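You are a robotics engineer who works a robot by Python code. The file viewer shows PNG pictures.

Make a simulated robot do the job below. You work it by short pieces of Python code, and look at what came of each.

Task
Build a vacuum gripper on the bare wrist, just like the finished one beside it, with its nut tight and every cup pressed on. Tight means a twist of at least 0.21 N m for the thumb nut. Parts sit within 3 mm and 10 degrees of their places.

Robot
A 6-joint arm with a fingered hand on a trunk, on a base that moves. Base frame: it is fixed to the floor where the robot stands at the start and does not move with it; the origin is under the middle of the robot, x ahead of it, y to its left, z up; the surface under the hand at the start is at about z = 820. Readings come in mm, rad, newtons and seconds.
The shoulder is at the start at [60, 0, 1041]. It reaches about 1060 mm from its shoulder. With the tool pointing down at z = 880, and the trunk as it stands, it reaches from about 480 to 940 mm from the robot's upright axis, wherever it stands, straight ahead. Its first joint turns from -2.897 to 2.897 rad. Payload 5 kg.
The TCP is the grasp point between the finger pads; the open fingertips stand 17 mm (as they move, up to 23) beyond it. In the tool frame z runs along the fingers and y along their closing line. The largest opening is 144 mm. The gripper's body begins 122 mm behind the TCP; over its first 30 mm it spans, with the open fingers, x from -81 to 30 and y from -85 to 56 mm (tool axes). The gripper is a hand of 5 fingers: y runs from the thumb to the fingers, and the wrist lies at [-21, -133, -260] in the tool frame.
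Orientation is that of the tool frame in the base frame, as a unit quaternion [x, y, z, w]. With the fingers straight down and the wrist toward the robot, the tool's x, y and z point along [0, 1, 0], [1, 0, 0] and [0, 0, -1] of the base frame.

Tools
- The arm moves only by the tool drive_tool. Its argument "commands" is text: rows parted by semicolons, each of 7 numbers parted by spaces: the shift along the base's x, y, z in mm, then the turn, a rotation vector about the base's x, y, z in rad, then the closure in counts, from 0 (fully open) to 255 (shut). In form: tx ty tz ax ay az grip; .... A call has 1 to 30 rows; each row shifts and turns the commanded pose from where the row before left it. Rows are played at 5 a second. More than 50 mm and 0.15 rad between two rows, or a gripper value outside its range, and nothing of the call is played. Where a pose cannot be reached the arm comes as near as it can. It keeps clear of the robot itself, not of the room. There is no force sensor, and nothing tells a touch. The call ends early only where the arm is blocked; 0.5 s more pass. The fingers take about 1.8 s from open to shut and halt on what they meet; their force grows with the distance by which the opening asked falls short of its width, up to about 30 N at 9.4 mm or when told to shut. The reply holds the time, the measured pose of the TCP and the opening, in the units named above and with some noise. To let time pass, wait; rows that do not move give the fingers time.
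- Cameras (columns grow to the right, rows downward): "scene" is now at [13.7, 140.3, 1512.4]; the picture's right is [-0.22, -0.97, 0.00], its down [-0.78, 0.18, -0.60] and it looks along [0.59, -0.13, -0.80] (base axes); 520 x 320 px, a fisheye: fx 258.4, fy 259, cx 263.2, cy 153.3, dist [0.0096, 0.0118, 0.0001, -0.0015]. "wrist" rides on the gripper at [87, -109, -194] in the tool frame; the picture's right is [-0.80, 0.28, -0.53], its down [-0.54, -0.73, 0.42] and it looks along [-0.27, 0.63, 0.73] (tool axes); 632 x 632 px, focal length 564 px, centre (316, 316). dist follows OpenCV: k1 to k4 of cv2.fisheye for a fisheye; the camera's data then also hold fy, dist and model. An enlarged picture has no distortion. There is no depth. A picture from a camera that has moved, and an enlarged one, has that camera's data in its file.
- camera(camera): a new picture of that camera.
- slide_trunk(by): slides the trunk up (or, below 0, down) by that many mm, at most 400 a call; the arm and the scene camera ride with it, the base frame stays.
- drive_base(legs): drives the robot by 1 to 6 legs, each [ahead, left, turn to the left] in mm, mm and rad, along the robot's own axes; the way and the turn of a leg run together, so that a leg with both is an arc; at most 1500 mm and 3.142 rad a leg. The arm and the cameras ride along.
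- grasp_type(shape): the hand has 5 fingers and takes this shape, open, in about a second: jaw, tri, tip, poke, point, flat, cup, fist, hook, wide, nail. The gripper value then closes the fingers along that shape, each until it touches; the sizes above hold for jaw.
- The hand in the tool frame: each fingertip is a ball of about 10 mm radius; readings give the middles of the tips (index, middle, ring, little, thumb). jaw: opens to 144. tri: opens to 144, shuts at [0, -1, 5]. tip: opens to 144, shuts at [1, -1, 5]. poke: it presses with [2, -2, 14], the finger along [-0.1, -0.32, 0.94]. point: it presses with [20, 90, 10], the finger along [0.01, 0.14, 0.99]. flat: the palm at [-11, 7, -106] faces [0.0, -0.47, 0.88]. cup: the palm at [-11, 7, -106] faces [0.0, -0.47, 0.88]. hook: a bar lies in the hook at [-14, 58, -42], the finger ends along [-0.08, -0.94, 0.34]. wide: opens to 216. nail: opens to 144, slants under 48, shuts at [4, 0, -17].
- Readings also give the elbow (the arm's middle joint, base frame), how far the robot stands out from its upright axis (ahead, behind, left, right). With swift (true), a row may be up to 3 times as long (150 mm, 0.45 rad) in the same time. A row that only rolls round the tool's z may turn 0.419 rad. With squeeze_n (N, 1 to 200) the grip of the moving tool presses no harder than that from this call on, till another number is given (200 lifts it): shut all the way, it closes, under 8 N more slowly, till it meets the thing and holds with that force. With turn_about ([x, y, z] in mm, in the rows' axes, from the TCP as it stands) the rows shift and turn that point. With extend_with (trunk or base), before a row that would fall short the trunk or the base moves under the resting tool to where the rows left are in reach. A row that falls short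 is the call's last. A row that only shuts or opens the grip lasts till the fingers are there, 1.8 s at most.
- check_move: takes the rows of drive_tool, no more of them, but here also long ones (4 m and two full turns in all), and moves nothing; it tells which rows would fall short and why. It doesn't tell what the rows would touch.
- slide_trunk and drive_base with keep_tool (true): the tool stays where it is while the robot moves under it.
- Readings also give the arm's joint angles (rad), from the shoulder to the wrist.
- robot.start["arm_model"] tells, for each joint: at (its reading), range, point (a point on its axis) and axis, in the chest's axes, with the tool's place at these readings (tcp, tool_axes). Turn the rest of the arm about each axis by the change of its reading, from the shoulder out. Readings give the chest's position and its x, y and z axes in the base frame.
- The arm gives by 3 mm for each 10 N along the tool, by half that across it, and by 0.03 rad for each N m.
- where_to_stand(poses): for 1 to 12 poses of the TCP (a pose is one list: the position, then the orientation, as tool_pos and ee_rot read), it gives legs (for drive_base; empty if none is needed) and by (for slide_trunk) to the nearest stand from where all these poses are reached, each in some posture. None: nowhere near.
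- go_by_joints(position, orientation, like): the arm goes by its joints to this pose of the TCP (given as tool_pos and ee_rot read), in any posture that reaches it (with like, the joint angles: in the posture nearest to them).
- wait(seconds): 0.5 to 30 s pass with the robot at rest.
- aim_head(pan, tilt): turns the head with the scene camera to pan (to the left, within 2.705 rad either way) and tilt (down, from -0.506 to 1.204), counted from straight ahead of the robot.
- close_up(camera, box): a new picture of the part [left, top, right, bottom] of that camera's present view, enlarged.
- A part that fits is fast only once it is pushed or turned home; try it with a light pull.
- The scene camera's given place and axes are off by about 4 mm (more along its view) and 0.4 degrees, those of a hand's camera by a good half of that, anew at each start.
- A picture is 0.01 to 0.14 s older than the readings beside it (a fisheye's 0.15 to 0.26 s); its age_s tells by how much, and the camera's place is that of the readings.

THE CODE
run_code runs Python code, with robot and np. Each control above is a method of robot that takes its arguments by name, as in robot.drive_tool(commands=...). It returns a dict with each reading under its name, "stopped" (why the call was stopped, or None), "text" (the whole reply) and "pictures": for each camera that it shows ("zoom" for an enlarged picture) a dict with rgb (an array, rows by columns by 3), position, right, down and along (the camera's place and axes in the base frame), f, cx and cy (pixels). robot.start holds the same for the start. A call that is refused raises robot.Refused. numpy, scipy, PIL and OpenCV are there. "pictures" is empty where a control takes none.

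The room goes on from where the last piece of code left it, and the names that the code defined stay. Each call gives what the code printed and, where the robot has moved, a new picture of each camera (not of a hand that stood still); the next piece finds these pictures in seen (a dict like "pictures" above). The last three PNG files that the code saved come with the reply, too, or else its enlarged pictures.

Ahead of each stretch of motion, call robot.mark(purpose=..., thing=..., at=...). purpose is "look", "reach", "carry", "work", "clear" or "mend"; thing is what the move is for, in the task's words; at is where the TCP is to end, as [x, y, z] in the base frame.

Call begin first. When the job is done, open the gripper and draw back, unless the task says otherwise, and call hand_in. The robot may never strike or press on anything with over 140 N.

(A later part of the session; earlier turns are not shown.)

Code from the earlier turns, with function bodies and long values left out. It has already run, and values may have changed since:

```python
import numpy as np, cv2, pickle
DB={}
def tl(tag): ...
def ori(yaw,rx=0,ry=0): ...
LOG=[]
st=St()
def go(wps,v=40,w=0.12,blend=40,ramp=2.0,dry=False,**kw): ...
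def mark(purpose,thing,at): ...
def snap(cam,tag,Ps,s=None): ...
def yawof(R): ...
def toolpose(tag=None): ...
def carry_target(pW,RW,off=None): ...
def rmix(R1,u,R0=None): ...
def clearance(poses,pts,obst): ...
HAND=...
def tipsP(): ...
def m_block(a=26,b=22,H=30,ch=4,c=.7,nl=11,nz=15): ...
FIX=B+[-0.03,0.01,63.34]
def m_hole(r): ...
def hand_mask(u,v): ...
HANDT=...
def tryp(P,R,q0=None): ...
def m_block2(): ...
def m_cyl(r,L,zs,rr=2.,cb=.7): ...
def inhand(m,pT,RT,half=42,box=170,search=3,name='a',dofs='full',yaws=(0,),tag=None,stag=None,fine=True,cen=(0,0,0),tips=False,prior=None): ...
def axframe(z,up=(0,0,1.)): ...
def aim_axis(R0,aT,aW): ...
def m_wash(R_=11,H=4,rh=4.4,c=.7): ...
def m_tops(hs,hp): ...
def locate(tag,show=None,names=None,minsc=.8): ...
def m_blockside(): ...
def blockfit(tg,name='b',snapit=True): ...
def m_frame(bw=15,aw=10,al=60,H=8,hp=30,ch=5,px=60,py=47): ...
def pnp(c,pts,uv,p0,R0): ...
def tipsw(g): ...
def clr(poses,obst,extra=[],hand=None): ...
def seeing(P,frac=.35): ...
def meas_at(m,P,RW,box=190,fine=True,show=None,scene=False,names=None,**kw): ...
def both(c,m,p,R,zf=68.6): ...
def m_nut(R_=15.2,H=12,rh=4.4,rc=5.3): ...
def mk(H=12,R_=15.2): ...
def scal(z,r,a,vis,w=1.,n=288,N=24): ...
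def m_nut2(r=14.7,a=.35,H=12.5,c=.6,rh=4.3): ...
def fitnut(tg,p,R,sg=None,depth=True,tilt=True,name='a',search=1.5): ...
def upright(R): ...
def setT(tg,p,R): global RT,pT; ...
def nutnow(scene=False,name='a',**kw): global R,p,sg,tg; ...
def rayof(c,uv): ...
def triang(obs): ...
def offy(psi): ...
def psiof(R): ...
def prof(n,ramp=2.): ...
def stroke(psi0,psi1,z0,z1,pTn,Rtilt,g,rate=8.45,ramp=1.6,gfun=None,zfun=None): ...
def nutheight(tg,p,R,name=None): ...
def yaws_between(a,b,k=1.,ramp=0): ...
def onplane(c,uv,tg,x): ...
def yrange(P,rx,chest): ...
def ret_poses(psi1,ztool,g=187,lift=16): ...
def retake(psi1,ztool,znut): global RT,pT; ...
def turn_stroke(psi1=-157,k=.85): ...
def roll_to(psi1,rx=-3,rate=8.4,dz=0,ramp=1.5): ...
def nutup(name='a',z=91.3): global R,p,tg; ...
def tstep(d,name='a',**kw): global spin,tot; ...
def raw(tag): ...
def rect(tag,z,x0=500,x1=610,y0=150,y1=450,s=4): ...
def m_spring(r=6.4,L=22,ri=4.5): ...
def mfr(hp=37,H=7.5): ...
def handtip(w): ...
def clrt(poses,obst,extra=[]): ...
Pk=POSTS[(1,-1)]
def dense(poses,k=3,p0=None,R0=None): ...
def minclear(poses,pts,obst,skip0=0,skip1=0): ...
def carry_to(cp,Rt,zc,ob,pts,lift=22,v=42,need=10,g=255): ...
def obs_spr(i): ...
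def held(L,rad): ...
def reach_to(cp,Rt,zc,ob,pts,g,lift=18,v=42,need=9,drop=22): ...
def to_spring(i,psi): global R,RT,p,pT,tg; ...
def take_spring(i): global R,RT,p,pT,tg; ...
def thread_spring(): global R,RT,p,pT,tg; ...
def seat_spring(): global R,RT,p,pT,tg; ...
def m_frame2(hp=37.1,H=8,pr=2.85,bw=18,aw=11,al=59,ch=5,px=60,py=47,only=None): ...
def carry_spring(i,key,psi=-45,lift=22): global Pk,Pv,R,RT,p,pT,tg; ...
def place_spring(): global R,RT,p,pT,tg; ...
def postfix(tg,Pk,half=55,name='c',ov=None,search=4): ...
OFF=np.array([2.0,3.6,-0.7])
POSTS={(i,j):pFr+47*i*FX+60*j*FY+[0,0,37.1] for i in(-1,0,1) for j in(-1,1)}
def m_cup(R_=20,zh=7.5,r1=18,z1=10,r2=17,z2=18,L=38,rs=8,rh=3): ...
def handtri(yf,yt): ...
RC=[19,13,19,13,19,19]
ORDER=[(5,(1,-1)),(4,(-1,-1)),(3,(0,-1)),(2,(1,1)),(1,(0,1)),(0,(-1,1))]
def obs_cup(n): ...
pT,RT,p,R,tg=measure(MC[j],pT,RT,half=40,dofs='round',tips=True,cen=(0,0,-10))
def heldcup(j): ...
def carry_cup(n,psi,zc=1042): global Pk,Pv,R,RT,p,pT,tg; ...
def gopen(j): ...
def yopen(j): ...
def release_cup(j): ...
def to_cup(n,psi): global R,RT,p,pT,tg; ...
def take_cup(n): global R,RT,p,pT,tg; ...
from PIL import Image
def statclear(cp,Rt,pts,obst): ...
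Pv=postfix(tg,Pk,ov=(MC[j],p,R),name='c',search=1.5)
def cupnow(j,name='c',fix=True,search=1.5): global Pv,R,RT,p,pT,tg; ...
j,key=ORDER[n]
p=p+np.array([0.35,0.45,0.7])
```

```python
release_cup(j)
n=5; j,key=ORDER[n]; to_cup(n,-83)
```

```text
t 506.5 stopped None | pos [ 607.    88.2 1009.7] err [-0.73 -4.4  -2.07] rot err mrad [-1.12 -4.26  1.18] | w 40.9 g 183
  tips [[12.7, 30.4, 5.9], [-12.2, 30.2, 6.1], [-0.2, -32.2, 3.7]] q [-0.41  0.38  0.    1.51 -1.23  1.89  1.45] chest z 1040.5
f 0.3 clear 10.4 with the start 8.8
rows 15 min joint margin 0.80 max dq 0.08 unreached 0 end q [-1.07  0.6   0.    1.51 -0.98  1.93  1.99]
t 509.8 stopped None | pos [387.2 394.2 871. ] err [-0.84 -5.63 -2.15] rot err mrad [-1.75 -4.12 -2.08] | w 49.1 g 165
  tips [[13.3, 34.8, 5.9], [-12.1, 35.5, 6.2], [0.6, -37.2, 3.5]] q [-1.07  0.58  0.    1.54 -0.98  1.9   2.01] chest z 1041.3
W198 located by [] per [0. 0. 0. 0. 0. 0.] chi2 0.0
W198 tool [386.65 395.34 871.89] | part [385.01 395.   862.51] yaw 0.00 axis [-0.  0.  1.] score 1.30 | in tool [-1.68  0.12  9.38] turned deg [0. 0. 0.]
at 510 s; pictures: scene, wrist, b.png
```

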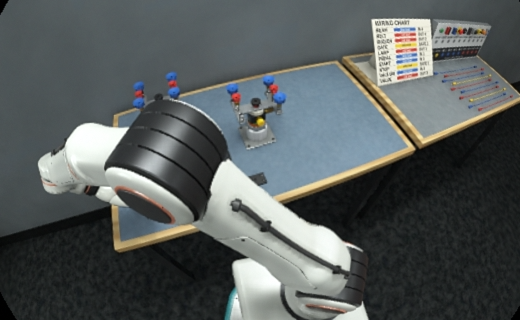

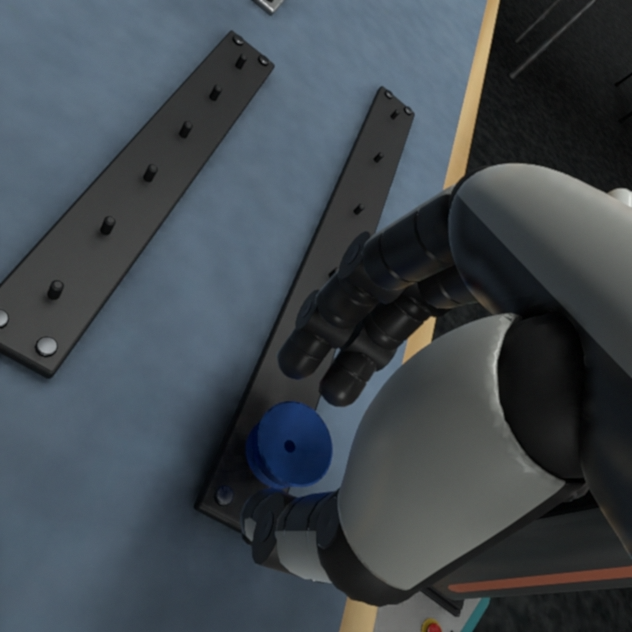

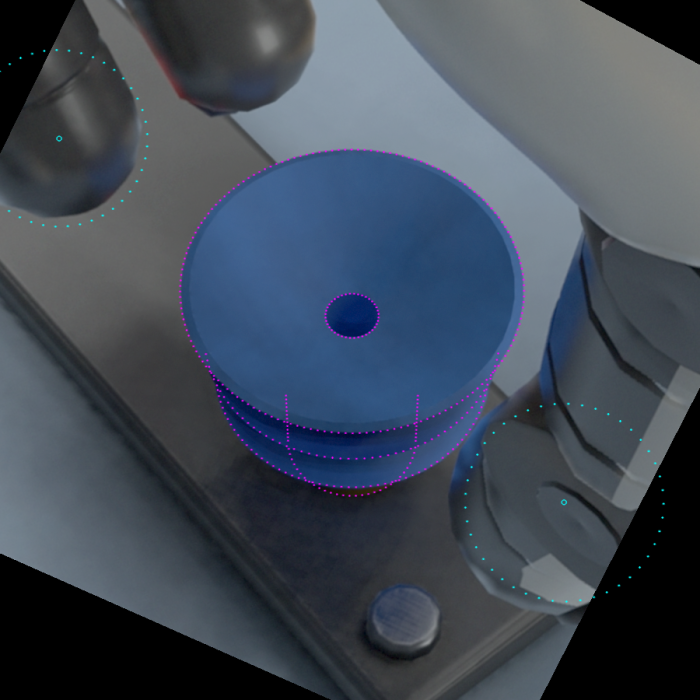

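```python
z=robot.close_up(camera='scene',box=[215,65,300,150]); Image.fromarray(z['pictures']['zoom']['rgb']).resize((900,900),Image.LANCZOS).save('d.png')
take_cup(5)
```

```text
[ -1.92  -0.39 -17.89]
t 511.1 stopped None | pos [384.3 394.8 854.9] err [-1.82 -4.64 -0.36] rot err mrad [-1.75 -4.12 -2.08] | w 49.1 g 165
  tips [[13.3, 34.8, 5.9], [-12.1, 35.5, 6.2], [0.6, -37.2, 3.5]] q [-1.07  0.6   0.    1.55 -0.95  1.86  2.05] chest z 1041.3
W199 located by [] per [0. 0. 0. 0. 0. 0.] chi2 0.0
W199 tool [384.11 395.49 855.67] | part [384.97 394.61 862.79] yaw 0.00 axis [ 0. -0.  1.] score 1.37 | in tool [ 0.75  0.99 -7.11] turned deg [-0.  0. -0.]
t 512.8 stopped None | pos [384.4 394.9 855. ] err [-1.72 -4.54 -0.26] rot err mrad [ 0.13 -2.   -2.08] | w 25.8 g 255
  tips [[12.8, 22.7, 6.1], [-12.7, 23.2, 5.7], [-0.3, -24.9, 3.0]] q [-1.07  0.6   0.    1.55 -0.95  1.86  2.04] chest z 1041.2
W200 located by [] per [0. 0. 0. 0. 0. 0.] chi2 0.0
W200 tool [384.26 395.58 855.74] | part [385.1  394.12 863.1 ] yaw 0.01 axis [-0.01 -0.02  1.  ] score 1.32 | in tool [ 0.67  1.55 -7.36] turned deg [0.88 0.51 0.  ]
[[12.8, 22.7, 6.1], [-12.7, 23.2, 5.7], [-0.3, -24.9, 3.0]] 25.8
at 513 s; pictures: scene, wrist, d.png, a.png
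```

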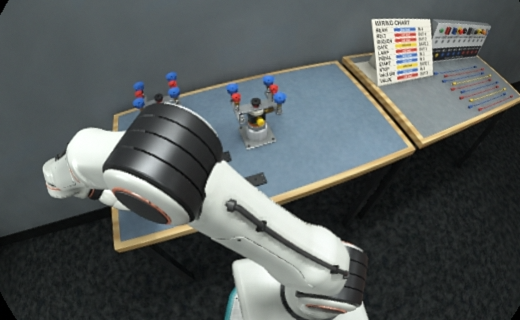

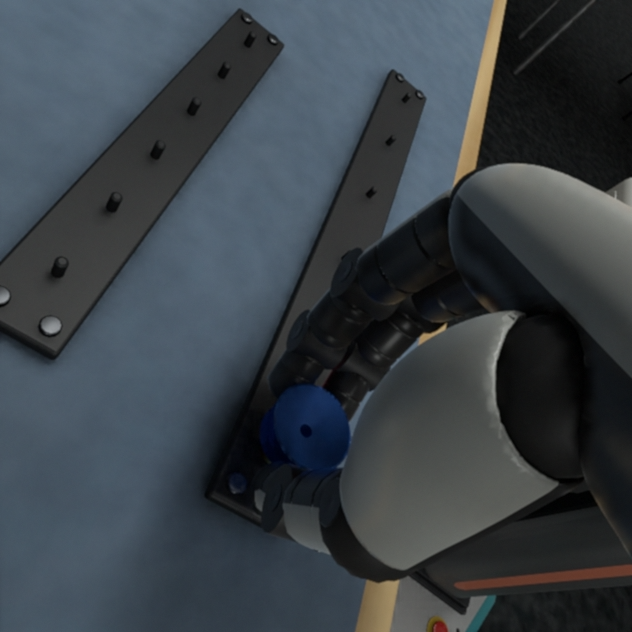

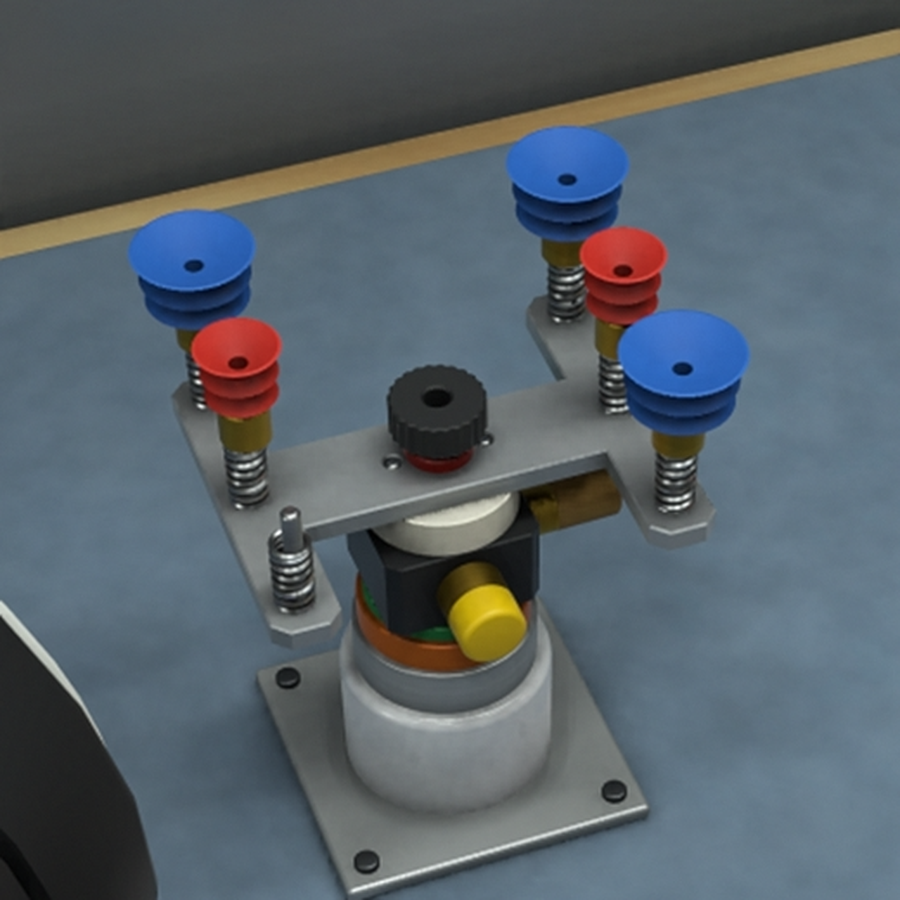

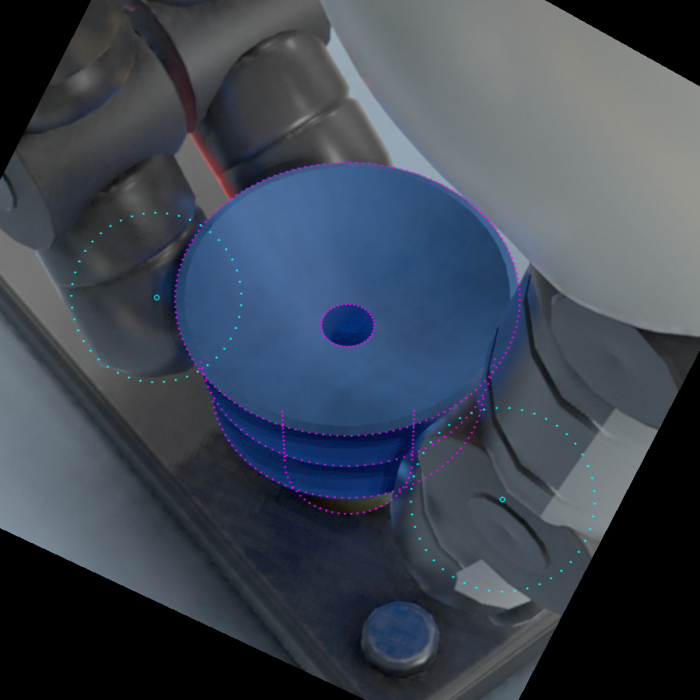

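```python
carry_cup(5,-90,zc=1042); print('vs nominal',p-34*R[:,2]-Pk)
```

```text
f 0.8 clear 16.1 at the ends 3.5
rows 15 min joint margin 0.83 max dq 0.08 unreached 0 end q [-0.44  0.26  0.    1.62 -1.22  1.93  1.47]
t 516.2 stopped None | pos [ 558.9   82.6 1027.2] err [-2.12 -5.42 -1.86] rot err mrad [-1.43 -1.13  0.01] | w 26.3 g 255
  tips [[12.3, 23.5, 6.2], [-12.7, 23.2, 5.7], [-0.3, -24.9, 3.0]] q [-0.43  0.24  0.    1.64 -1.21  1.92  1.48] chest z 1042.1
W201 located by ['b_fl', 'b_nl'] per [-0.09  0.06 -0.6  -0.06 -0.64 -0.74] chi2 2.5
W201 tool [ 558.55   83.94 1026.23] | part [ 559.29   82.54 1033.27] yaw -7.12 axis [0.01 0.01 1.  ] score 1.55 | in tool [ 0.72  1.52 -7.02] turned deg [-0.31 -1.02 -0.01]
post seen shifted by [ 0.34  0.31 -0.26] frame yaw 6.83 sc 0.48
cup foot - post tip [-1.29 -0.93  2.89] top over frame 74.0 w 26.3
vs nominal [-0.95 -0.63  2.63]
at 516 s; pictures: scene, wrist, c.png
```

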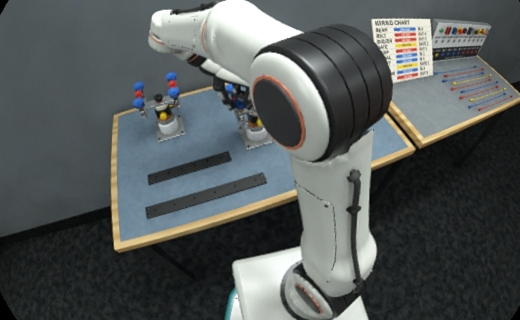

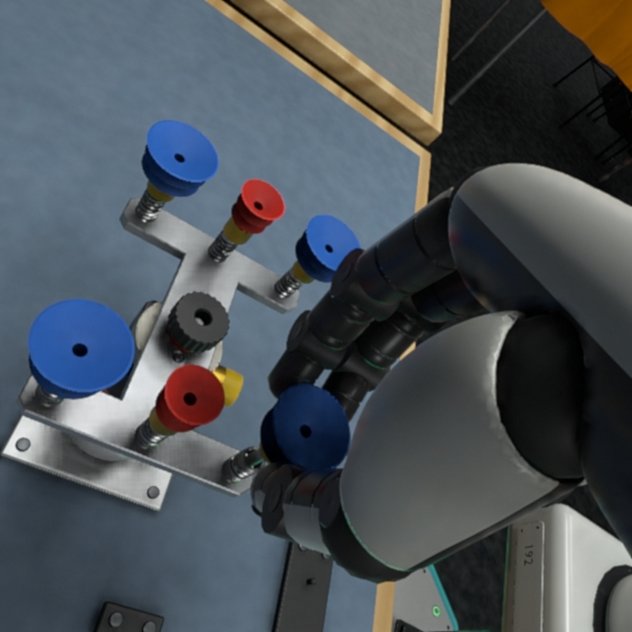

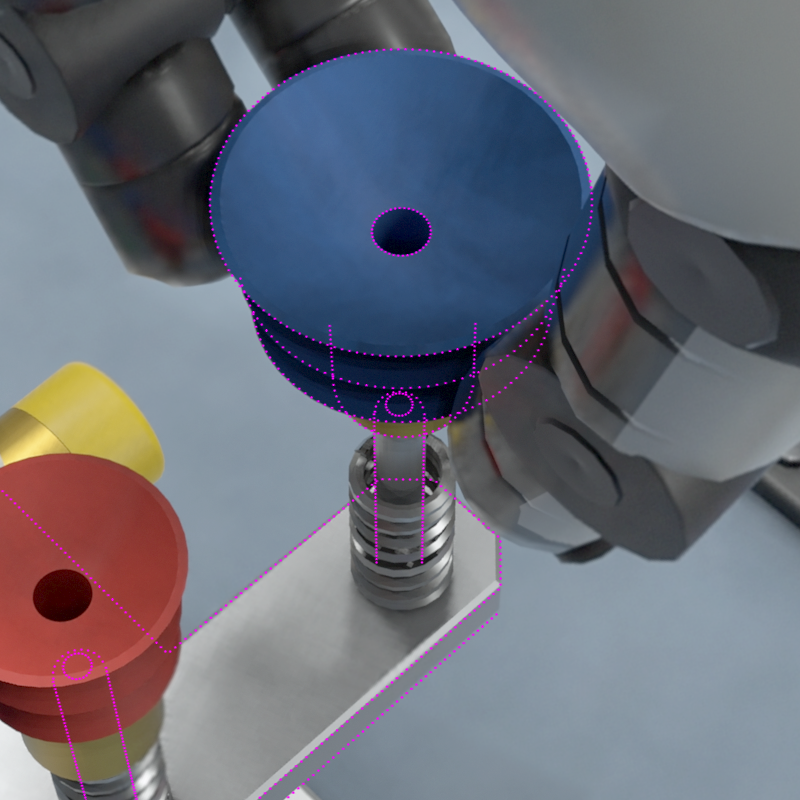

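```python
e=(Pk+Pv)/2-(p-34*R[:,2]); cp=st.cp+np.r_[e[:2]*.85,e[2]+1.6]; print(e)
r=go([(cp,None,255)],v=4,ramp=1); cupnow(j); print('vs nominal',p-34*R[:,2]-Pk)
snap('wrist',tg,[FIX+[0,0,88]]); _=fitnut(tg,FIX+[0,0,90.7],np.eye(3),tilt=False,search=2)
```

```text
[ 1.12  0.78 -2.76]
t 516.9 stopped None | pos [ 560.    82.7 1026.3] err [-1.97 -5.98 -1.6 ] rot err mrad [-1.43 -3.13  0.03] | w 26.3 g 255
  tips [[12.3, 23.5, 6.2], [-12.7, 23.2, 5.7], [-0.3, -24.9, 3.0]] q [-0.43  0.25  0.    1.64 -1.21  1.92  1.48] chest z 1042.0
W202 located by ['b_fl', 'b_nl'] per [-0.16  0.69 -0.19 -1.27 -0.44 -0.44] chi2 2.7
W202 tool [ 560.3    84.48 1025.78] | part [ 561.09   83.12 1032.9 ] yaw -7.08 axis [0.02 0.   1.  ] score 1.53 | in tool [ 0.75  1.48 -7.1 ] turned deg [0.09 0.04 0.  ]
post seen shifted by [ 0.44  0.1  -0.21] frame yaw 6.93 sc 0.47
cup foot - post tip [ 0.39 -0.09  2.46] top over frame 73.6 w 26.3
vs nominal [0.83 0.01 2.26]
W202 nut-FIX [ 0.08 -0.24 90.93] axis [0.0, 0.0, 1.0] spin mod 15: 13.7 sc 1.63 in tool [53.98 54.72 44.96] spin in tool 13.7
at 517 s; pictures: scene, wrist, c.png, a.png
```

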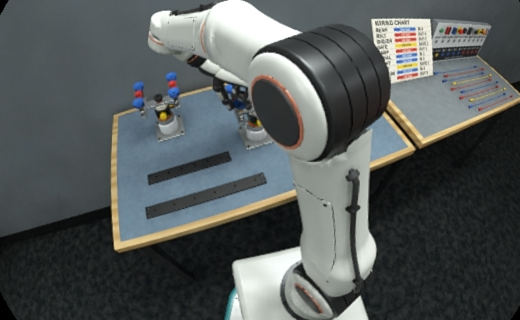

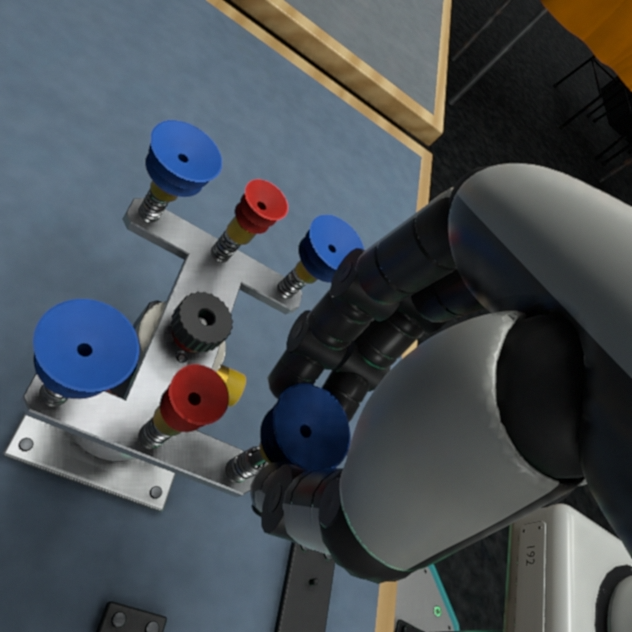

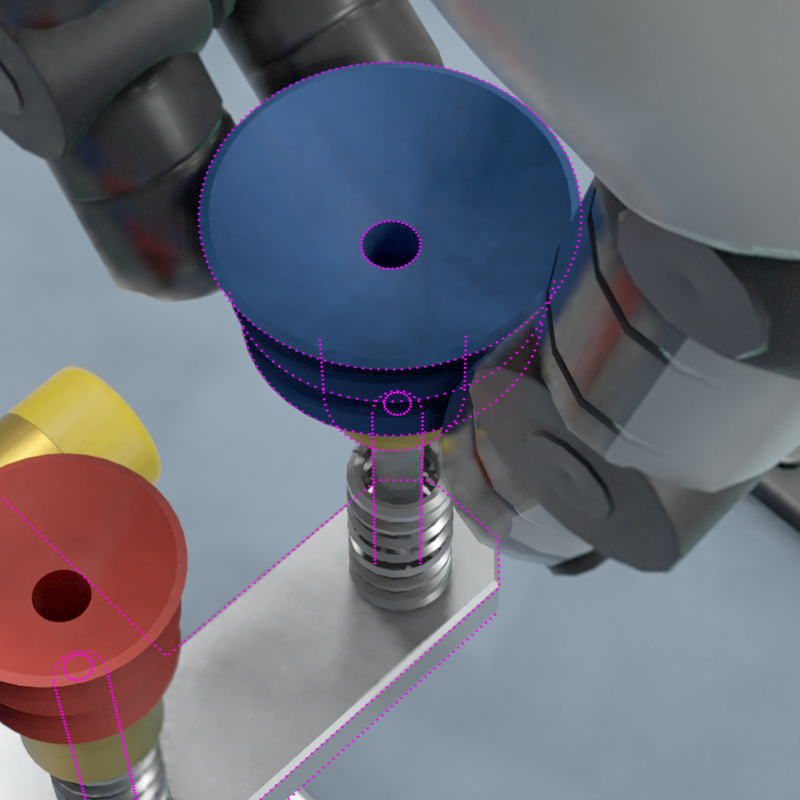

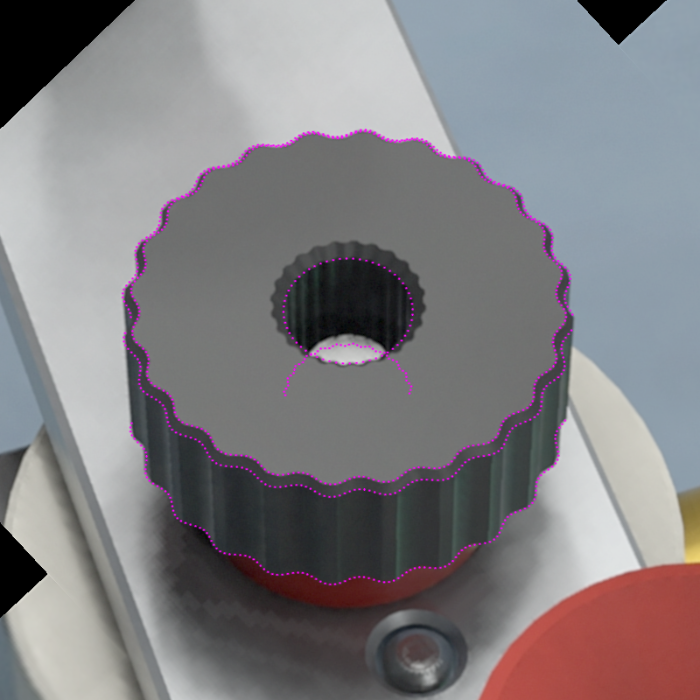

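```python
r=go([(st.cp+[-0.5,0,-1.5],None,255),(st.cp+[-0.5,0,-9.2],None,255)],v=3,ramp=1); cupnow(j); print('vs nominal',p-34*R[:,2]-Pk)
```

```text
t 518.1 stopped None | pos [ 560.4   82.1 1018.1] err [-1.07 -6.58 -0.6 ] rot err mrad [-1.43 -1.13  0.01] | w 25.8 g 255
  tips [[11.9, 21.9, 6.1], [-11.9, 21.8, 5.3], [0.2, -24.4, 3.8]] q [-0.43  0.25  0.    1.65 -1.2   1.9   1.5 ] chest z 1042.0
W203 located by ['b_fl', 'b_nl'] per [-0.51  0.54 -0.32 -1.1  -1.1  -0.08] chi2 3.3
W203 tool [ 559.47   84.32 1018.24] | part [ 560.4    82.77 1025.85] yaw -7.06 axis [ 0.02 -0.    1.  ] score 1.53 | in tool [ 0.9   1.67 -7.58] turned deg [ 0.4  -0.18  0.  ]
post seen shifted by [-0.03 -0.05  0.04] frame yaw 7.22 sc 0.46
cup foot - post tip [ 0.1  -0.05 -4.83] top over frame 66.3 w 25.8
vs nominal [ 0.06 -0.11 -4.79]
at 518 s; pictures: scene, wrist, c.png
```

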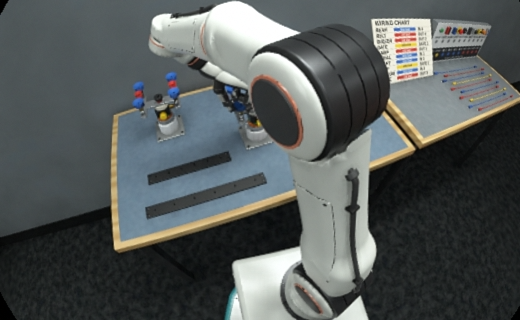

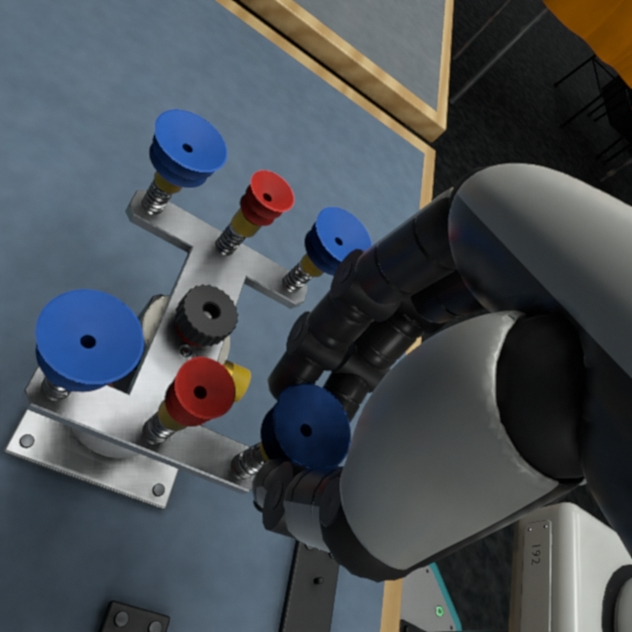

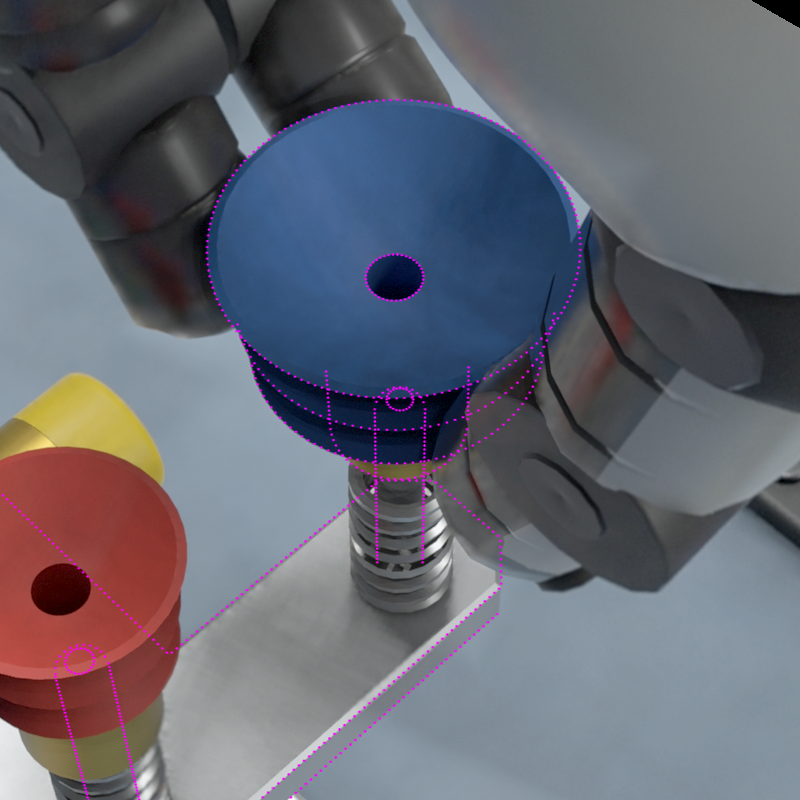

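```python
mark('work','blue cup',st.cp+[-.3,.2,-12.3]-OFF)
r=go([(st.cp+[-.3,.2,-2],None,255),(st.cp+[-.3,.2,-12.3],None,255)],v=3,ramp=1,squeeze_n=14); cupnow(j); print('vs nominal',p-34*R[:,2]-Pk)
```

```text
t 519.5 stopped None | pos [ 559.4   84.  1009.5] err [-1.77 -4.88  3.1 ] rot err mrad [-1.44 -7.15 -1.94] | w 23.7 g 255
  tips [[13.0, 20.7, 6.0], [-13.6, 21.2, 5.3], [0.5, -21.8, 3.9]] q [-0.43  0.26  0.    1.67 -1.19  1.87  1.53] chest z 1042.2
W204 located by ['b_fl', 'b_nl'] per [-0.52  0.65 -0.37 -1.21 -1.16 -0.29] chi2 4.0
W204 tool [ 559.41   85.3  1009.3 ] | part [ 559.87   83.27 1017.79] yaw -7.07 axis [-0.  0.  1.] score 1.47 | in tool [ 0.46  2.19 -8.45] turned deg [-0.28  1.07  0.02]
post seen shifted by [-0.4   0.25  0.03] frame yaw 7.01 sc 0.45
cup foot - post tip [  0.69  -0.08 -12.88] top over frame 58.2 w 23.7
vs nominal [  0.29   0.17 -12.85]
at 520 s; pictures: scene, wrist, c.png
```

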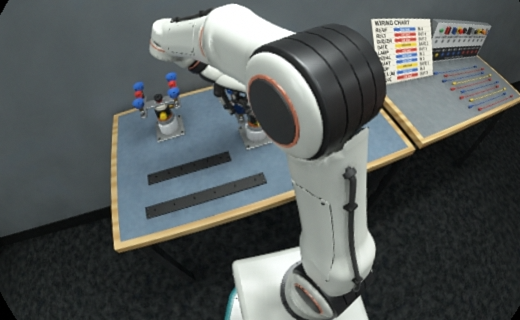

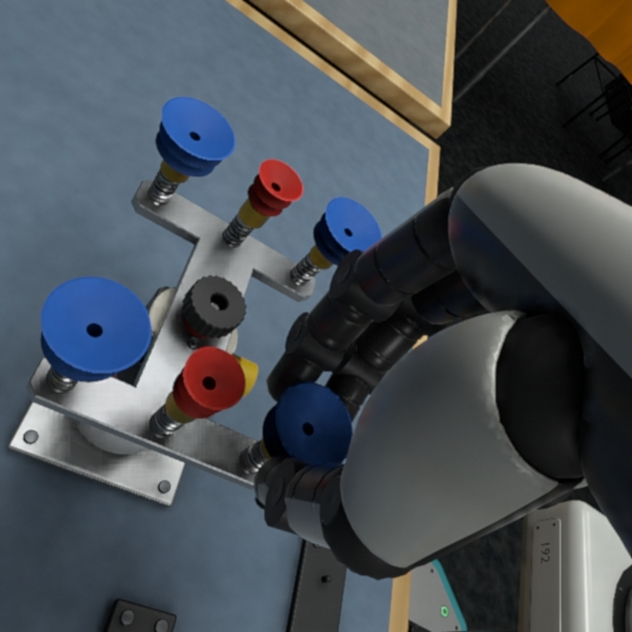

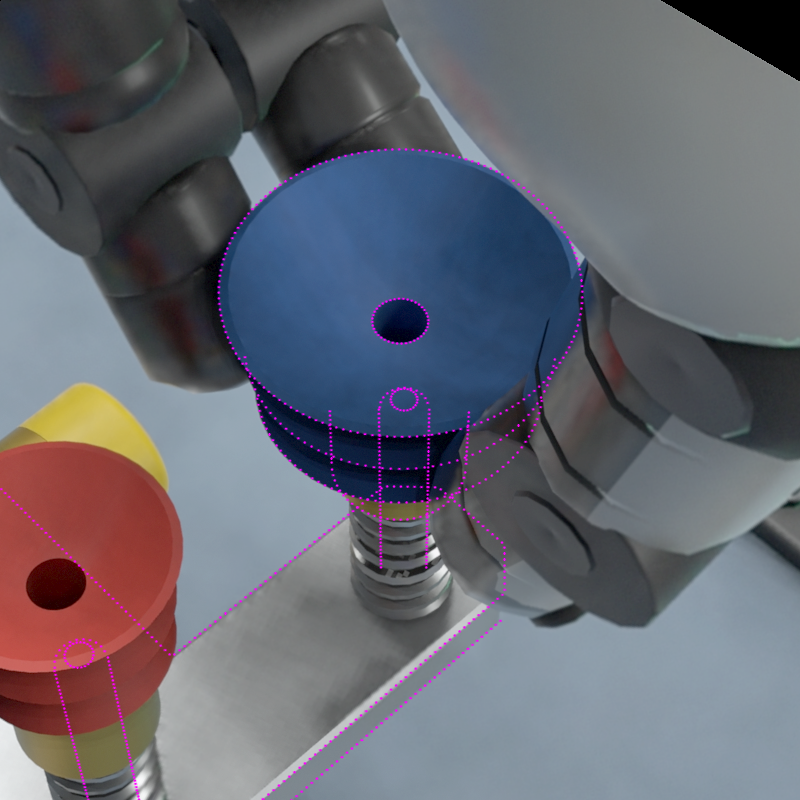

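```python
r=go([(st.cp+[0,0,7.5],None,255)],v=2.5,ramp=1,squeeze_n=4); cupnow(j); print('vs nominal',p-34*R[:,2]-Pk)
snap('wrist',tg,[FIX+[0,0,88]]); _=fitnut(tg,FIX+[0,0,90.7],np.eye(3),tilt=False,search=2,name=None)
```

```text
t 520.8 stopped None | pos [ 559.1   84.1 1011.9] err [-2.07 -4.78 -2.  ] rot err mrad [-1.44 -1.15 -1.99] | w 24.4 g 255
  tips [[13.2, 22.0, 5.8], [-12.5, 22.8, 5.9], [0.5, -23.9, 4.4]] q [-0.43  0.26  0.    1.66 -1.19  1.88  1.52] chest z 1041.9
W205 located by ['b_fl', 'b_nl'] per [ 0.37  0.16 -0.3  -0.14  0.41 -0.88] chi2 1.8
W205 tool [ 559.87   85.07 1010.33] | part [ 560.31   83.05 1017.44] yaw -7.18 axis [-0.  0.  1.] score 1.57 | in tool [ 0.39  2.13 -7.08] turned deg [-0.06  0.13  0.  ]
post seen shifted by [-0.09  0.19 -0.06] frame yaw 7.02 sc 0.44
cup foot - post tip [  0.67  -0.22 -13.14] top over frame 58.0 w 24.4
vs nominal [  0.59  -0.03 -13.2 ]
W205 nut-FIX [ 0.22 -0.28 90.48] axis [0.0, 0.0, 1.0] spin mod 15: 13.7 sc 1.62 in tool [54.63 55.48 29.88] spin in tool 13.8
at 521 s; pictures: scene, wrist, c.png
```

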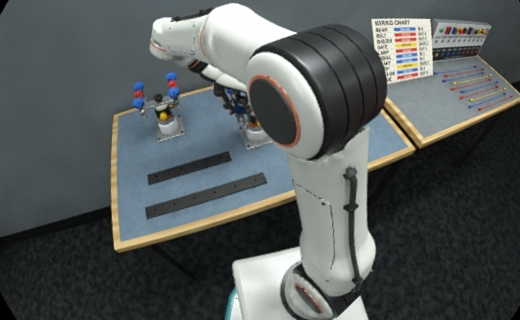

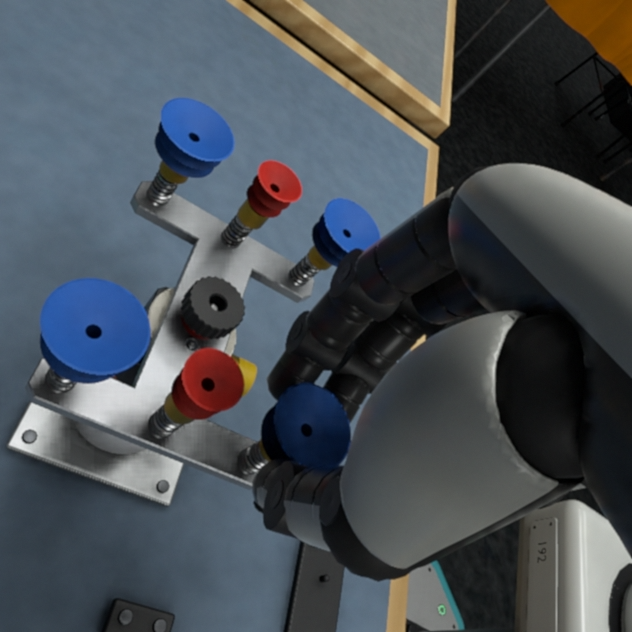

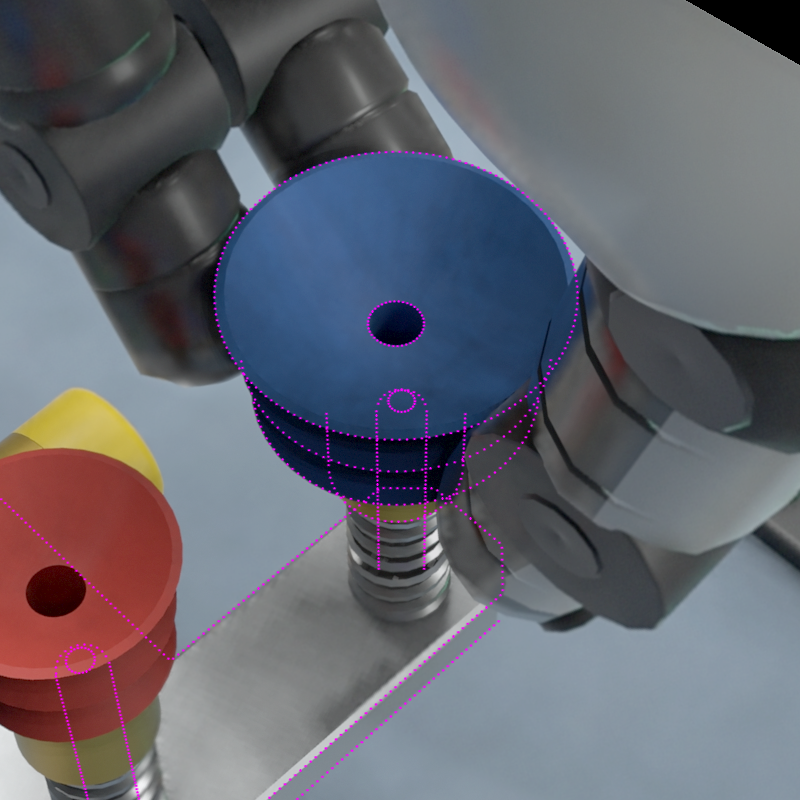

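```python
print(type(LOG[-1]), LOG[-1] if not isinstance(LOG[-1],dict) else {k:(v if np.size(v)<10 else '...') for k,v in LOG[-1].items()})
print(list(DB.keys())[-5:], type(DB['W205']), [type(x) for x in DB['W205']] if isinstance(DB['W205'],(list,tuple)) else DB['W205'].keys())
c=tl('W205')[0]; print(c.keys() if isinstance(c,dict) else c)
```

```text
<class 'dict'> {'stopped': None, 't': 520.8, 'tool_pos': [559.1, 84.1, 1011.9], 'ee_rot': [1.0, -0.001, -0.003, 0.009], 'grip_width': 24.4, 'shape': 'tri', 'fingertips': '...', 'joint angles': [-0.433, 0.257, 0.0, 1.662, -1.19, 1.878, 1.518], 'elbow': [177.0, 54.3, 1374.0], "joints allow a turn about the tool's z of": [2.094, -1.571], 'trunk travel left (down, up)': [-450.0, 140.0], 'robot x, y, heading': [1.1, 0.5, 0.003], 'stands out': [666.0, 319.0, 319.0, 319.0], 'chest position': [1.3, 0.7, 1041.9], 'chest axes': [[1.0, 0.0, -0.001], [0.0, 1.0, -0.0007], [0.001, 0.0007, 1.0]], 'head pan, tilt': [-0.223, 0.922], 'cp': array([ 561.17,   88.88, 1013.9 ]), 'cR': array([[ 1.  ,  0.  , -0.01],
       [-0.  , -1.  , -0.02],
       [-0.01,  0.02, -1.  ]]), 'g': 255, 'R': array([[ 1.  , -0.  , -0.01],
       [-0.  , -1.  , -0.02],
       [-0.01,  0.02, -1.  ]])}
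['W201', 'W202', 'W203', 'W204', 'W205'] <class 'list'> [<class 'dict'>, <class 'dict'>, <class 'dict'>, <class 'dict'>, <class 'dict'>, <class 'dict'>, <class 'dict'>, <class 'dict'>, <class 'dict'>]
dict_keys(['position', 'right', 'down', 'along', 'f', 'cx', 'cy', 'age_s', 'rgb'])
at 521 s; pictures: none, as the robot has not moved
```

```python
from scipy.spatial.transform import Rotation as Rot
for i,L_ in enumerate(LOG):
    P_=np.array(L_['tool_pos'])
    if np.hypot(*(P_[:2]-FIX[:2]))<12 and 965<P_[2]<1000 and L_['shape']=='tri':
        err=Rot.from_matrix(L_['R']@L_['cR'].T).as_rotvec()*1000
        print(i,'t',L_['t'],'psi cmd %.1f'%psiof(L_['cR']),'yaw err %.1f'%err[2],'g',L_['g'],'w',L_['grip_width'],'z',P_[2],'tips',np.array(L_['fingertips'])[[0,1,4],:2].tolist())
```

```text
38 t 63.3 psi cmd 98.0 yaw err 2.6 g 0 w 133.1 z 996.6 tips [[12.3, 81.0], [-13.1, 72.7], [1.0, -82.4]]
46 t 79.8 psi cmd -82.2 yaw err 1.8 g 255 w 47.8 z 977.6 tips [[11.6, 32.4], [-12.9, 32.0], [0.3, -34.5]]
124 t 244.5 psi cmd 110.0 yaw err -3.3 g 255 w 19.7 z 997.5 tips [[11.8, 16.4], [-13.1, 17.5], [-1.1, -25.9]]
125 t 245.0 psi cmd 110.0 yaw err -3.3 g 255 w 19.7 z 998.4 tips [[11.8, 16.4], [-13.1, 17.5], [-1.1, -25.9]]
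126 t 245.7 psi cmd 110.0 yaw err 3.0 g 255 w 19.7 z 994.9 tips [[11.8, 16.4], [-13.1, 17.5], [-1.1, -25.9]]
127 t 246.2 psi cmd 110.0 yaw err 3.0 g 255 w 19.7 z 995.0 tips [[11.8, 16.4], [-13.1, 17.5], [-1.1, -25.9]]
128 t 247.7 psi cmd 110.0 yaw err 3.0 g 255 w 19.4 z 988.6 tips [[11.8, 16.4], [-13.1, 17.5], [-1.1, -25.9]]
129 t 248.2 psi cmd 110.0 yaw err 3.0 g 255 w 19.4 z 988.6 tips [[11.8, 16.4], [-13.1, 17.5], [-1.1, -25.9]]
130 t 249.2 psi cmd 110.0 yaw err 3.0 g 255 w 20.7 z 987.4 tips [[11.8, 16.4], [-13.2, 17.7], [-1.1, -25.1]]
131 t 249.7 psi cmd 110.0 yaw err 3.0 g 255 w 20.8 z 987.4 tips [[11.8, 16.4], [-13.2, 17.7], [-1.1, -25.1]]
132 t 253.0 psi cmd 0.0 yaw err 2.6 g 255 w 20.2 z 986.9 tips [[11.7, 17.1], [-11.8, 17.9], [-0.4, -23.8]]
133 t 257.2 psi cmd -155.0 yaw err 2.5 g 255 w 20.2 z 985.2 tips [[11.7, 17.1], [-11.8, 17.9], [-0.1, -24.8]]
134 t 259.3 psi cmd -155.0 yaw err 5.3 g 187 w 38.4 z 982.9 tips [[12.4, 28.9], [-11.8, 29.4], [0.3, -30.0]]
135 t 264.8 psi cmd 112.0 yaw err 0.2 g 187 w 38.0 z 986.5 tips [[12.4, 28.9], [-12.3, 28.8], [0.3, -30.0]]
136 t 266.2 psi cmd 112.0 yaw err 0.2 g 255 w 22.0 z 986.1 tips [[12.7, 17.9], [-11.5, 19.4], [-0.2, -24.9]]
137 t 266.7 psi cmd 112.0 yaw err 0.2 g 255 w 22.1 z 985.7 tips [[12.0, 17.1], [-12.2, 19.4], [-0.7, -23.5]]
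138 t 272.5 psi cmd -156.0 yaw err -0.2 g 255 w 22.3 z 985.1 tips [[12.0, 17.1], [-12.9, 17.6], [0.3, -25.0]]
139 t 274.0 psi cmd -156.0 yaw err 4.2 g 187 w 39.8 z 984.7 tips [[12.7, 29.0], [-13.0, 28.7], [-0.6, -31.4]]
140 t 279.1 psi cmd 91.0 yaw err -3.5 g 187 w 39.8 z 984.5 tips [[12.7, 29.0], [-13.0, 28.7], [-0.6, -31.4]]
141 t 280.4 psi cmd 91.0 yaw err -3.5 g 255 w 22.9 z 984.5 tips [[12.0, 20.3], [-12.9, 21.3], [-0.5, -23.0]]
142 t 285.8 psi cmd -157.0 yaw err -2.7 g 255 w 22.1 z 984.4 tips [[11.8, 18.7], [-12.7, 18.8], [-0.5, -23.0]]
143 t 287.3 psi cmd -157.0 yaw err 2.8 g 187 w 38.9 z 986.4 tips [[12.0, 29.0], [-12.5, 28.6], [-0.7, -31.6]]
144 t 292.2 psi cmd 91.0 yaw err 2.5 g 187 w 39.0 z 983.4 tips [[12.0, 29.0], [-12.5, 28.6], [-0.7, -31.6]]
145 t 293.5 psi cmd 91.0 yaw err 2.5 g 255 w 23.0 z 983.9 tips [[12.0, 21.0], [-12.1, 21.9], [0.6, -24.6]]
146 t 299.0 psi cmd -157.0 yaw err -7.2 g 255 w 22.2 z 983.7 tips [[12.3, 19.6], [-11.5, 20.2], [0.3, -23.7]]
147 t 300.5 psi cmd -157.0 yaw err 0.0 g 187 w 39.1 z 983.9 tips [[12.6, 29.2], [-12.1, 29.8], [-0.7, -31.0]]
148 t 305.4 psi cmd 91.0 yaw err 2.5 g 187 w 39.3 z 984.8 tips [[12.6, 29.2], [-12.1, 29.8], [-0.7, -31.0]]
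149 t 306.7 psi cmd 91.0 yaw err 0.5 g 255 w 21.2 z 984.8 tips [[12.8, 18.8], [-11.7, 20.3], [-0.1, -22.8]]
150 t 312.4 psi cmd -157.0 yaw err 0.0 g 255 w 21.3 z 984.5 tips [[11.6, 18.5], [-12.3, 18.9], [-1.6, -22.9]]
151 t 313.9 psi cmd -157.0 yaw err 0.0 g 187 w 37.6 z 984.6 tips [[12.1, 28.6], [-12.2, 29.1], [0.3, -30.4]]
152 t 318.9 psi cmd 91.0 yaw err 2.6 g 187 w 37.6 z 980.1 tips [[12.1, 28.6], [-12.2, 29.1], [0.3, -30.4]]
153 t 320.2 psi cmd 91.0 yaw err 2.6 g 255 w 21.8 z 980.0 tips [[13.1, 17.9], [-12.5, 20.1], [0.0, -23.5]]
154 t 324.4 psi cmd -40.0 yaw err 1.1 g 255 w 19.3 z 982.1 tips [[12.0, 18.7], [-12.0, 19.3], [0.2, -23.2]]
155 t 326.4 psi cmd -92.5 yaw err -2.4 g 255 w 19.3 z 983.0 tips [[11.7, 17.0], [-12.0, 19.3], [-0.7, -23.6]]
156 t 328.4 psi cmd -145.0 yaw err 1.5 g 255 w 20.6 z 981.3 tips [[12.1, 16.7], [-13.0, 18.2], [-1.7, -23.5]]
157 t 329.9 psi cmd -145.0 yaw err 1.3 g 187 w 39.2 z 983.3 tips [[13.0, 29.1], [-11.9, 28.4], [0.5, -30.7]]
158 t 335.7 psi cmd 60.0 yaw err 1.7 g 187 w 39.3 z 980.7 tips [[13.0, 29.1], [-11.9, 28.4], [0.5, -30.7]]
159 t 337.2 psi cmd 60.0 yaw err 1.7 g 255 w 22.5 z 980.4 tips [[12.4, 20.1], [-12.9, 21.1], [0.0, -20.7]]
160 t 338.1 psi cmd 48.0 yaw err 3.0 g 255 w 21.5 z 979.6 tips [[13.0, 19.8], [-12.9, 20.0], [-2.2, -19.4]]
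161 t 339.3 psi cmd 35.0 yaw err 5.9 g 255 w 21.4 z 979.7 tips [[13.1, 18.7], [-12.9, 20.0], [-1.7, -21.4]]
162 t 340.6 psi cmd 8.0 yaw err 4.9 g 255 w 21.3 z 980.1 tips [[12.9, 17.9], [-12.9, 20.9], [0.2, -20.5]]
163 t 341.5 psi cmd -4.0 yaw err 7.7 g 255 w 21.3 z 979.5 tips [[12.9, 17.9], [-12.9, 20.9], [-2.9, -20.4]]
164 t 342.6 psi cmd -17.0 yaw err 5.8 g 255 w 20.3 z 979.5 tips [[12.2, 18.1], [-11.9, 21.1], [-2.9, -20.4]]
165 t 343.5 psi cmd -30.0 yaw err 14.5 g 255 w 20.3 z 978.4 tips [[12.2, 18.1], [-11.9, 21.1], [-2.9, -20.4]]
166 t 344.7 psi cmd -43.0 yaw err 15.8 g 255 w 20.0 z 978.5 tips [[11.9, 19.1], [-11.9, 21.1], [-2.9, -20.4]]
167 t 345.5 psi cmd -53.0 yaw err 20.6 g 255 w 19.9 z 978.7 tips [[12.0, 18.2], [-13.0, 19.6], [-2.9, -20.4]]
168 t 347.0 psi cmd -53.0 yaw err 3.5 g 187 w 37.9 z 980.3 tips [[12.3, 29.1], [-13.0, 29.0], [0.1, -31.0]]
at 521 s; pictures: none, as the robot has not moved
```

```python
import io,contextlib
res=[]
for k in range(118,206):
    t_='W%d'%k
    if t_ not in DB: continue
    c0=tl(t_)[0]; d=FIX+[0,0,90]-np.array(c0['position']); zc_=d@np.array(c0['along'])
    if zc_<100: continue
    u=c0['cx']+c0['f']*(d@np.array(c0['right']))/zc_; v=c0['cy']+c0['f']*(d@np.array(c0['down']))/zc_
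    if not(20<u<612 and 20<v<612): continue
    try:
        with contextlib.redirect_stdout(io.StringIO()) as s_:
            pp,RR=fitnut(t_,FIX+[0,0,90.7],np.eye(3),tilt=False,search=2.5,name=None)
        o=s_.getvalue(); sc=float(o.split('sc ')[1].split()[0])
        print(t_,'uv %d %d'%(u,v),'spin %.1f'%(yawof(RR)%15),'sc',sc,np.round(pp-FIX,1).tolist())
    except Exception as e: print(t_,'err',e)
```

```text
W118 uv 327 323 spin 9.5 sc 1.0 [0.1, -1.1, 90.1]
W119 uv 326 325 spin 13.5 sc 1.04 [0.0, -0.1, 90.9]
W120 uv 326 326 spin 9.1 sc 1.12 [-0.1, -0.2, 90.6]
W121 uv 327 325 spin 10.2 sc 1.35 [-0.1, -0.3, 90.4]
W122 uv 350 392 spin 10.1 sc 1.21 [-0.0, -0.9, 89.6]
W145 uv 579 549 spin 4.5 sc 0.42 [-3.9, -14.1, 65.7]
W150 uv 433 271 spin 13.4 sc 0.87 [0.0, -1.0, 89.8]
W155 uv 325 20 spin 13.8 sc 1.11 [0.6, -1.9, 88.8]
W157 uv 332 324 spin 13.5 sc 0.94 [0.0, -0.2, 91.0]
W185 uv 392 213 spin 10.9 sc 0.49 [-1.2, 0.2, 91.6]
W186 uv 395 189 spin 4.8 sc 0.49 [-1.1, -2.0, 90.7]
W187 uv 418 180 spin 11.9 sc 0.51 [-1.3, 0.2, 90.6]
W188 uv 459 154 spin 4.4 sc 0.5 [-5.5, -5.6, 87.8]
W189 uv 437 165 spin 5.2 sc 0.52 [-4.9, -2.8, 82.5]
W193 uv 209 103 spin 13.0 sc 0.77 [-0.4, -0.6, 90.0]
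W194 uv 219 98 spin 13.1 sc 0.79 [-0.3, -0.8, 89.9]
W195 uv 245 68 spin 14.0 sc 0.76 [-0.8, -2.6, 87.5]
W196 uv 264 54 spin 13.2 sc 0.7 [-0.3, -0.5, 90.5]
W197 uv 259 59 spin 14.3 sc 0.71 [-0.8, -1.8, 88.8]
at 521 s; pictures: none, as the robot has not moved
```

```python
print(np.round(HAND,0).tolist()); print(np.round(HANDT,0).tolist())
for i in (158,159,163,167,168): print(i,LOG[i]['cp']-FIX,LOG[i]['tool_pos']-FIX,psiof(LOG[i]['cR']),np.round(LOG[i]['cR'][:,2],3).tolist())
cups=[(*POSTS[k][:2],RC[jj],1019) for jj,k in ORDER]
for psi in (45,37,32,27,20,7,-5,-13,-20,-27,-35):
    Rt=ori(psi,-3); cp=LOG[159]['cp']
    pts=handtri(29,31); 
    print(psi,'open',statclear(cp,Rt,pts,cups),'shut',statclear(cp,Rt,handtri(20,22),cups),'ring/little',statclear(cp,Rt,[q for q in HAND if q[0]<-30],cups))
for t_ in ('W116','W117','W118','W119','W120','W121'):
    tp,tR=toolpose(t_); print(t_,tR.T@(FIX+[0,0,90.7]-tp),psiof(tR))
```

```text
[[87, -109, -194, 35], [60, -95, -190, 25], [30, -80, -185, 35], [-21, -133, -260, 60], [-21, -76, -184, 48], [-21, -35, -140, 50], [0, -55, -110, 32], [0, -65, -60, 15], [0, -68, -25, 14], [-20, 25, -110, 30], [-55, 15, -110, 30], [5, 50, -70, 13], [5, 55, -35, 12], [-12, 42, -45, 11], [-12, 5, -45, 11], [-36, 38, -55, 11], [-58, 30, -65, 11], [-36, 0, -55, 11], [-55, 0, -65, 11]]
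[[90, -115, -201, 24], [60, -110, -200, 14], [30, -100, -195, 25], [-21, -133, -260, 60], [-21, -76, -184, 48], [-21, -35, -140, 50], [0, -55, -110, 32], [0, -45, -60, 15], [0, -35, -25, 14], [-20, 25, -110, 30], [-55, 15, -110, 30], [5, 45, -70, 13], [5, 35, -35, 12], [-12, 42, -45, 11], [-12, 5, -45, 11], [-36, 38, -55, 11], [-58, 30, -65, 11], [-36, 0, -55, 11], [-55, 0, -65, 11]]
158 [ 0.6  2.2 89.5] [-1.97 -2.58 90.21] 59.999907536549955 [0.026, 0.045, -0.999]
159 [ 0.6  2.2 89.5] [-2.27 -2.88 89.91] 59.999907536549955 [0.026, 0.045, -0.999]
163 [ 0.6  2.2 89.5] [-4.57  1.52 89.01] -4.000051137358139 [0.052, -0.004, -0.999]
167 [ 0.6  2.2 89.5] [-2.87  1.62 88.21] -52.99940177694614 [0.031, -0.042, -0.999]
168 [ 0.6  2.2 89.5] [-1.77 -1.08 89.81] -52.99940177694614 [0.031, -0.042, -0.999]
45 open -5.2 shut -0.1 ring/little 15.6
37 open -0.4 shut 3.9 ring/little 12.3
32 open 1.0 shut 7.1 ring/little 10.7
27 open 3.1 shut 9.0 ring/little 9.5
20 open 7.0 shut 8.5 ring/little 8.5
7 open 8.5 shut 8.5 ring/little 8.5
-5 open 3.1 shut 4.1 ring/little 9.3
-13 open -5.2 shut -2.1 ring/little 10.0
-20 open -11.7 shut -6.2 ring/little 8.0
-27 open -12.8 shut -8.5 ring/little 7.6
-35 open -12.8 shut -8.1 ring/little 7.6
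W116 [-0.78  2.87 -1.91] -3.5834880309358756
W117 [-0.65  2.36 -1.63] -16.507833483646998
W118 [ 0.23  2.38 -1.92] -29.024210159597175
W119 [-0.15  2.49 -1.54] -41.953630481515646
W120 [ 0.18  2.62 -1.56] -51.768285263474404
W121 [ 1.65  0.6  -1.39] -52.74820563992022
at 521 s; pictures: none, as the robot has not moved
```

```python
z=robot.close_up(camera='scene',box=[185,45,270,130])['pictures']['zoom']
def ovl(z,tp,tR,pts,scale=1.7):
    im=cv2.resize(z['rgb'],None,fx=scale,fy=scale,interpolation=cv2.INTER_CUBIC)
    for q in pts:
        d=tp+tR@np.array(q[:3],float)-np.array(z['position']); w=d@np.array(z['along'])
        u=(z['cx']+z['f']*(d@np.array(z['right']))/w)*scale; v=(z['cy']+z['f']*(d@np.array(z['down']))/w)*scale
        cv2.circle(im,(int(u),int(v)),int(q[3]*z['f']/w*scale),(255,0,255) if q[3]!=10 else (0,255,255),1,cv2.LINE_AA)
    return im
tp,tR=toolpose('W205')
Image.fromarray(ovl(z,tp,tR,[q for q in HAND if q[0]<-30 and q[3]<15]+[(*t,10) for t in st.tips])).save('a.png')
for k in DB:
    if k[0]=='S': print(k,len(DB[k]),end='; ')
```

```text
S0 27; S1 9; S2 1; S3 1; S4 4; S5 2; S6 3; S7 1; S8 2; S9 2; S10 2; S11 5; S12 1; S13 1; S14 7; S15 3; S16 3; S17 4; S18 4; S19 4; S20 5;
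at 521 s; pictures: a.png
```

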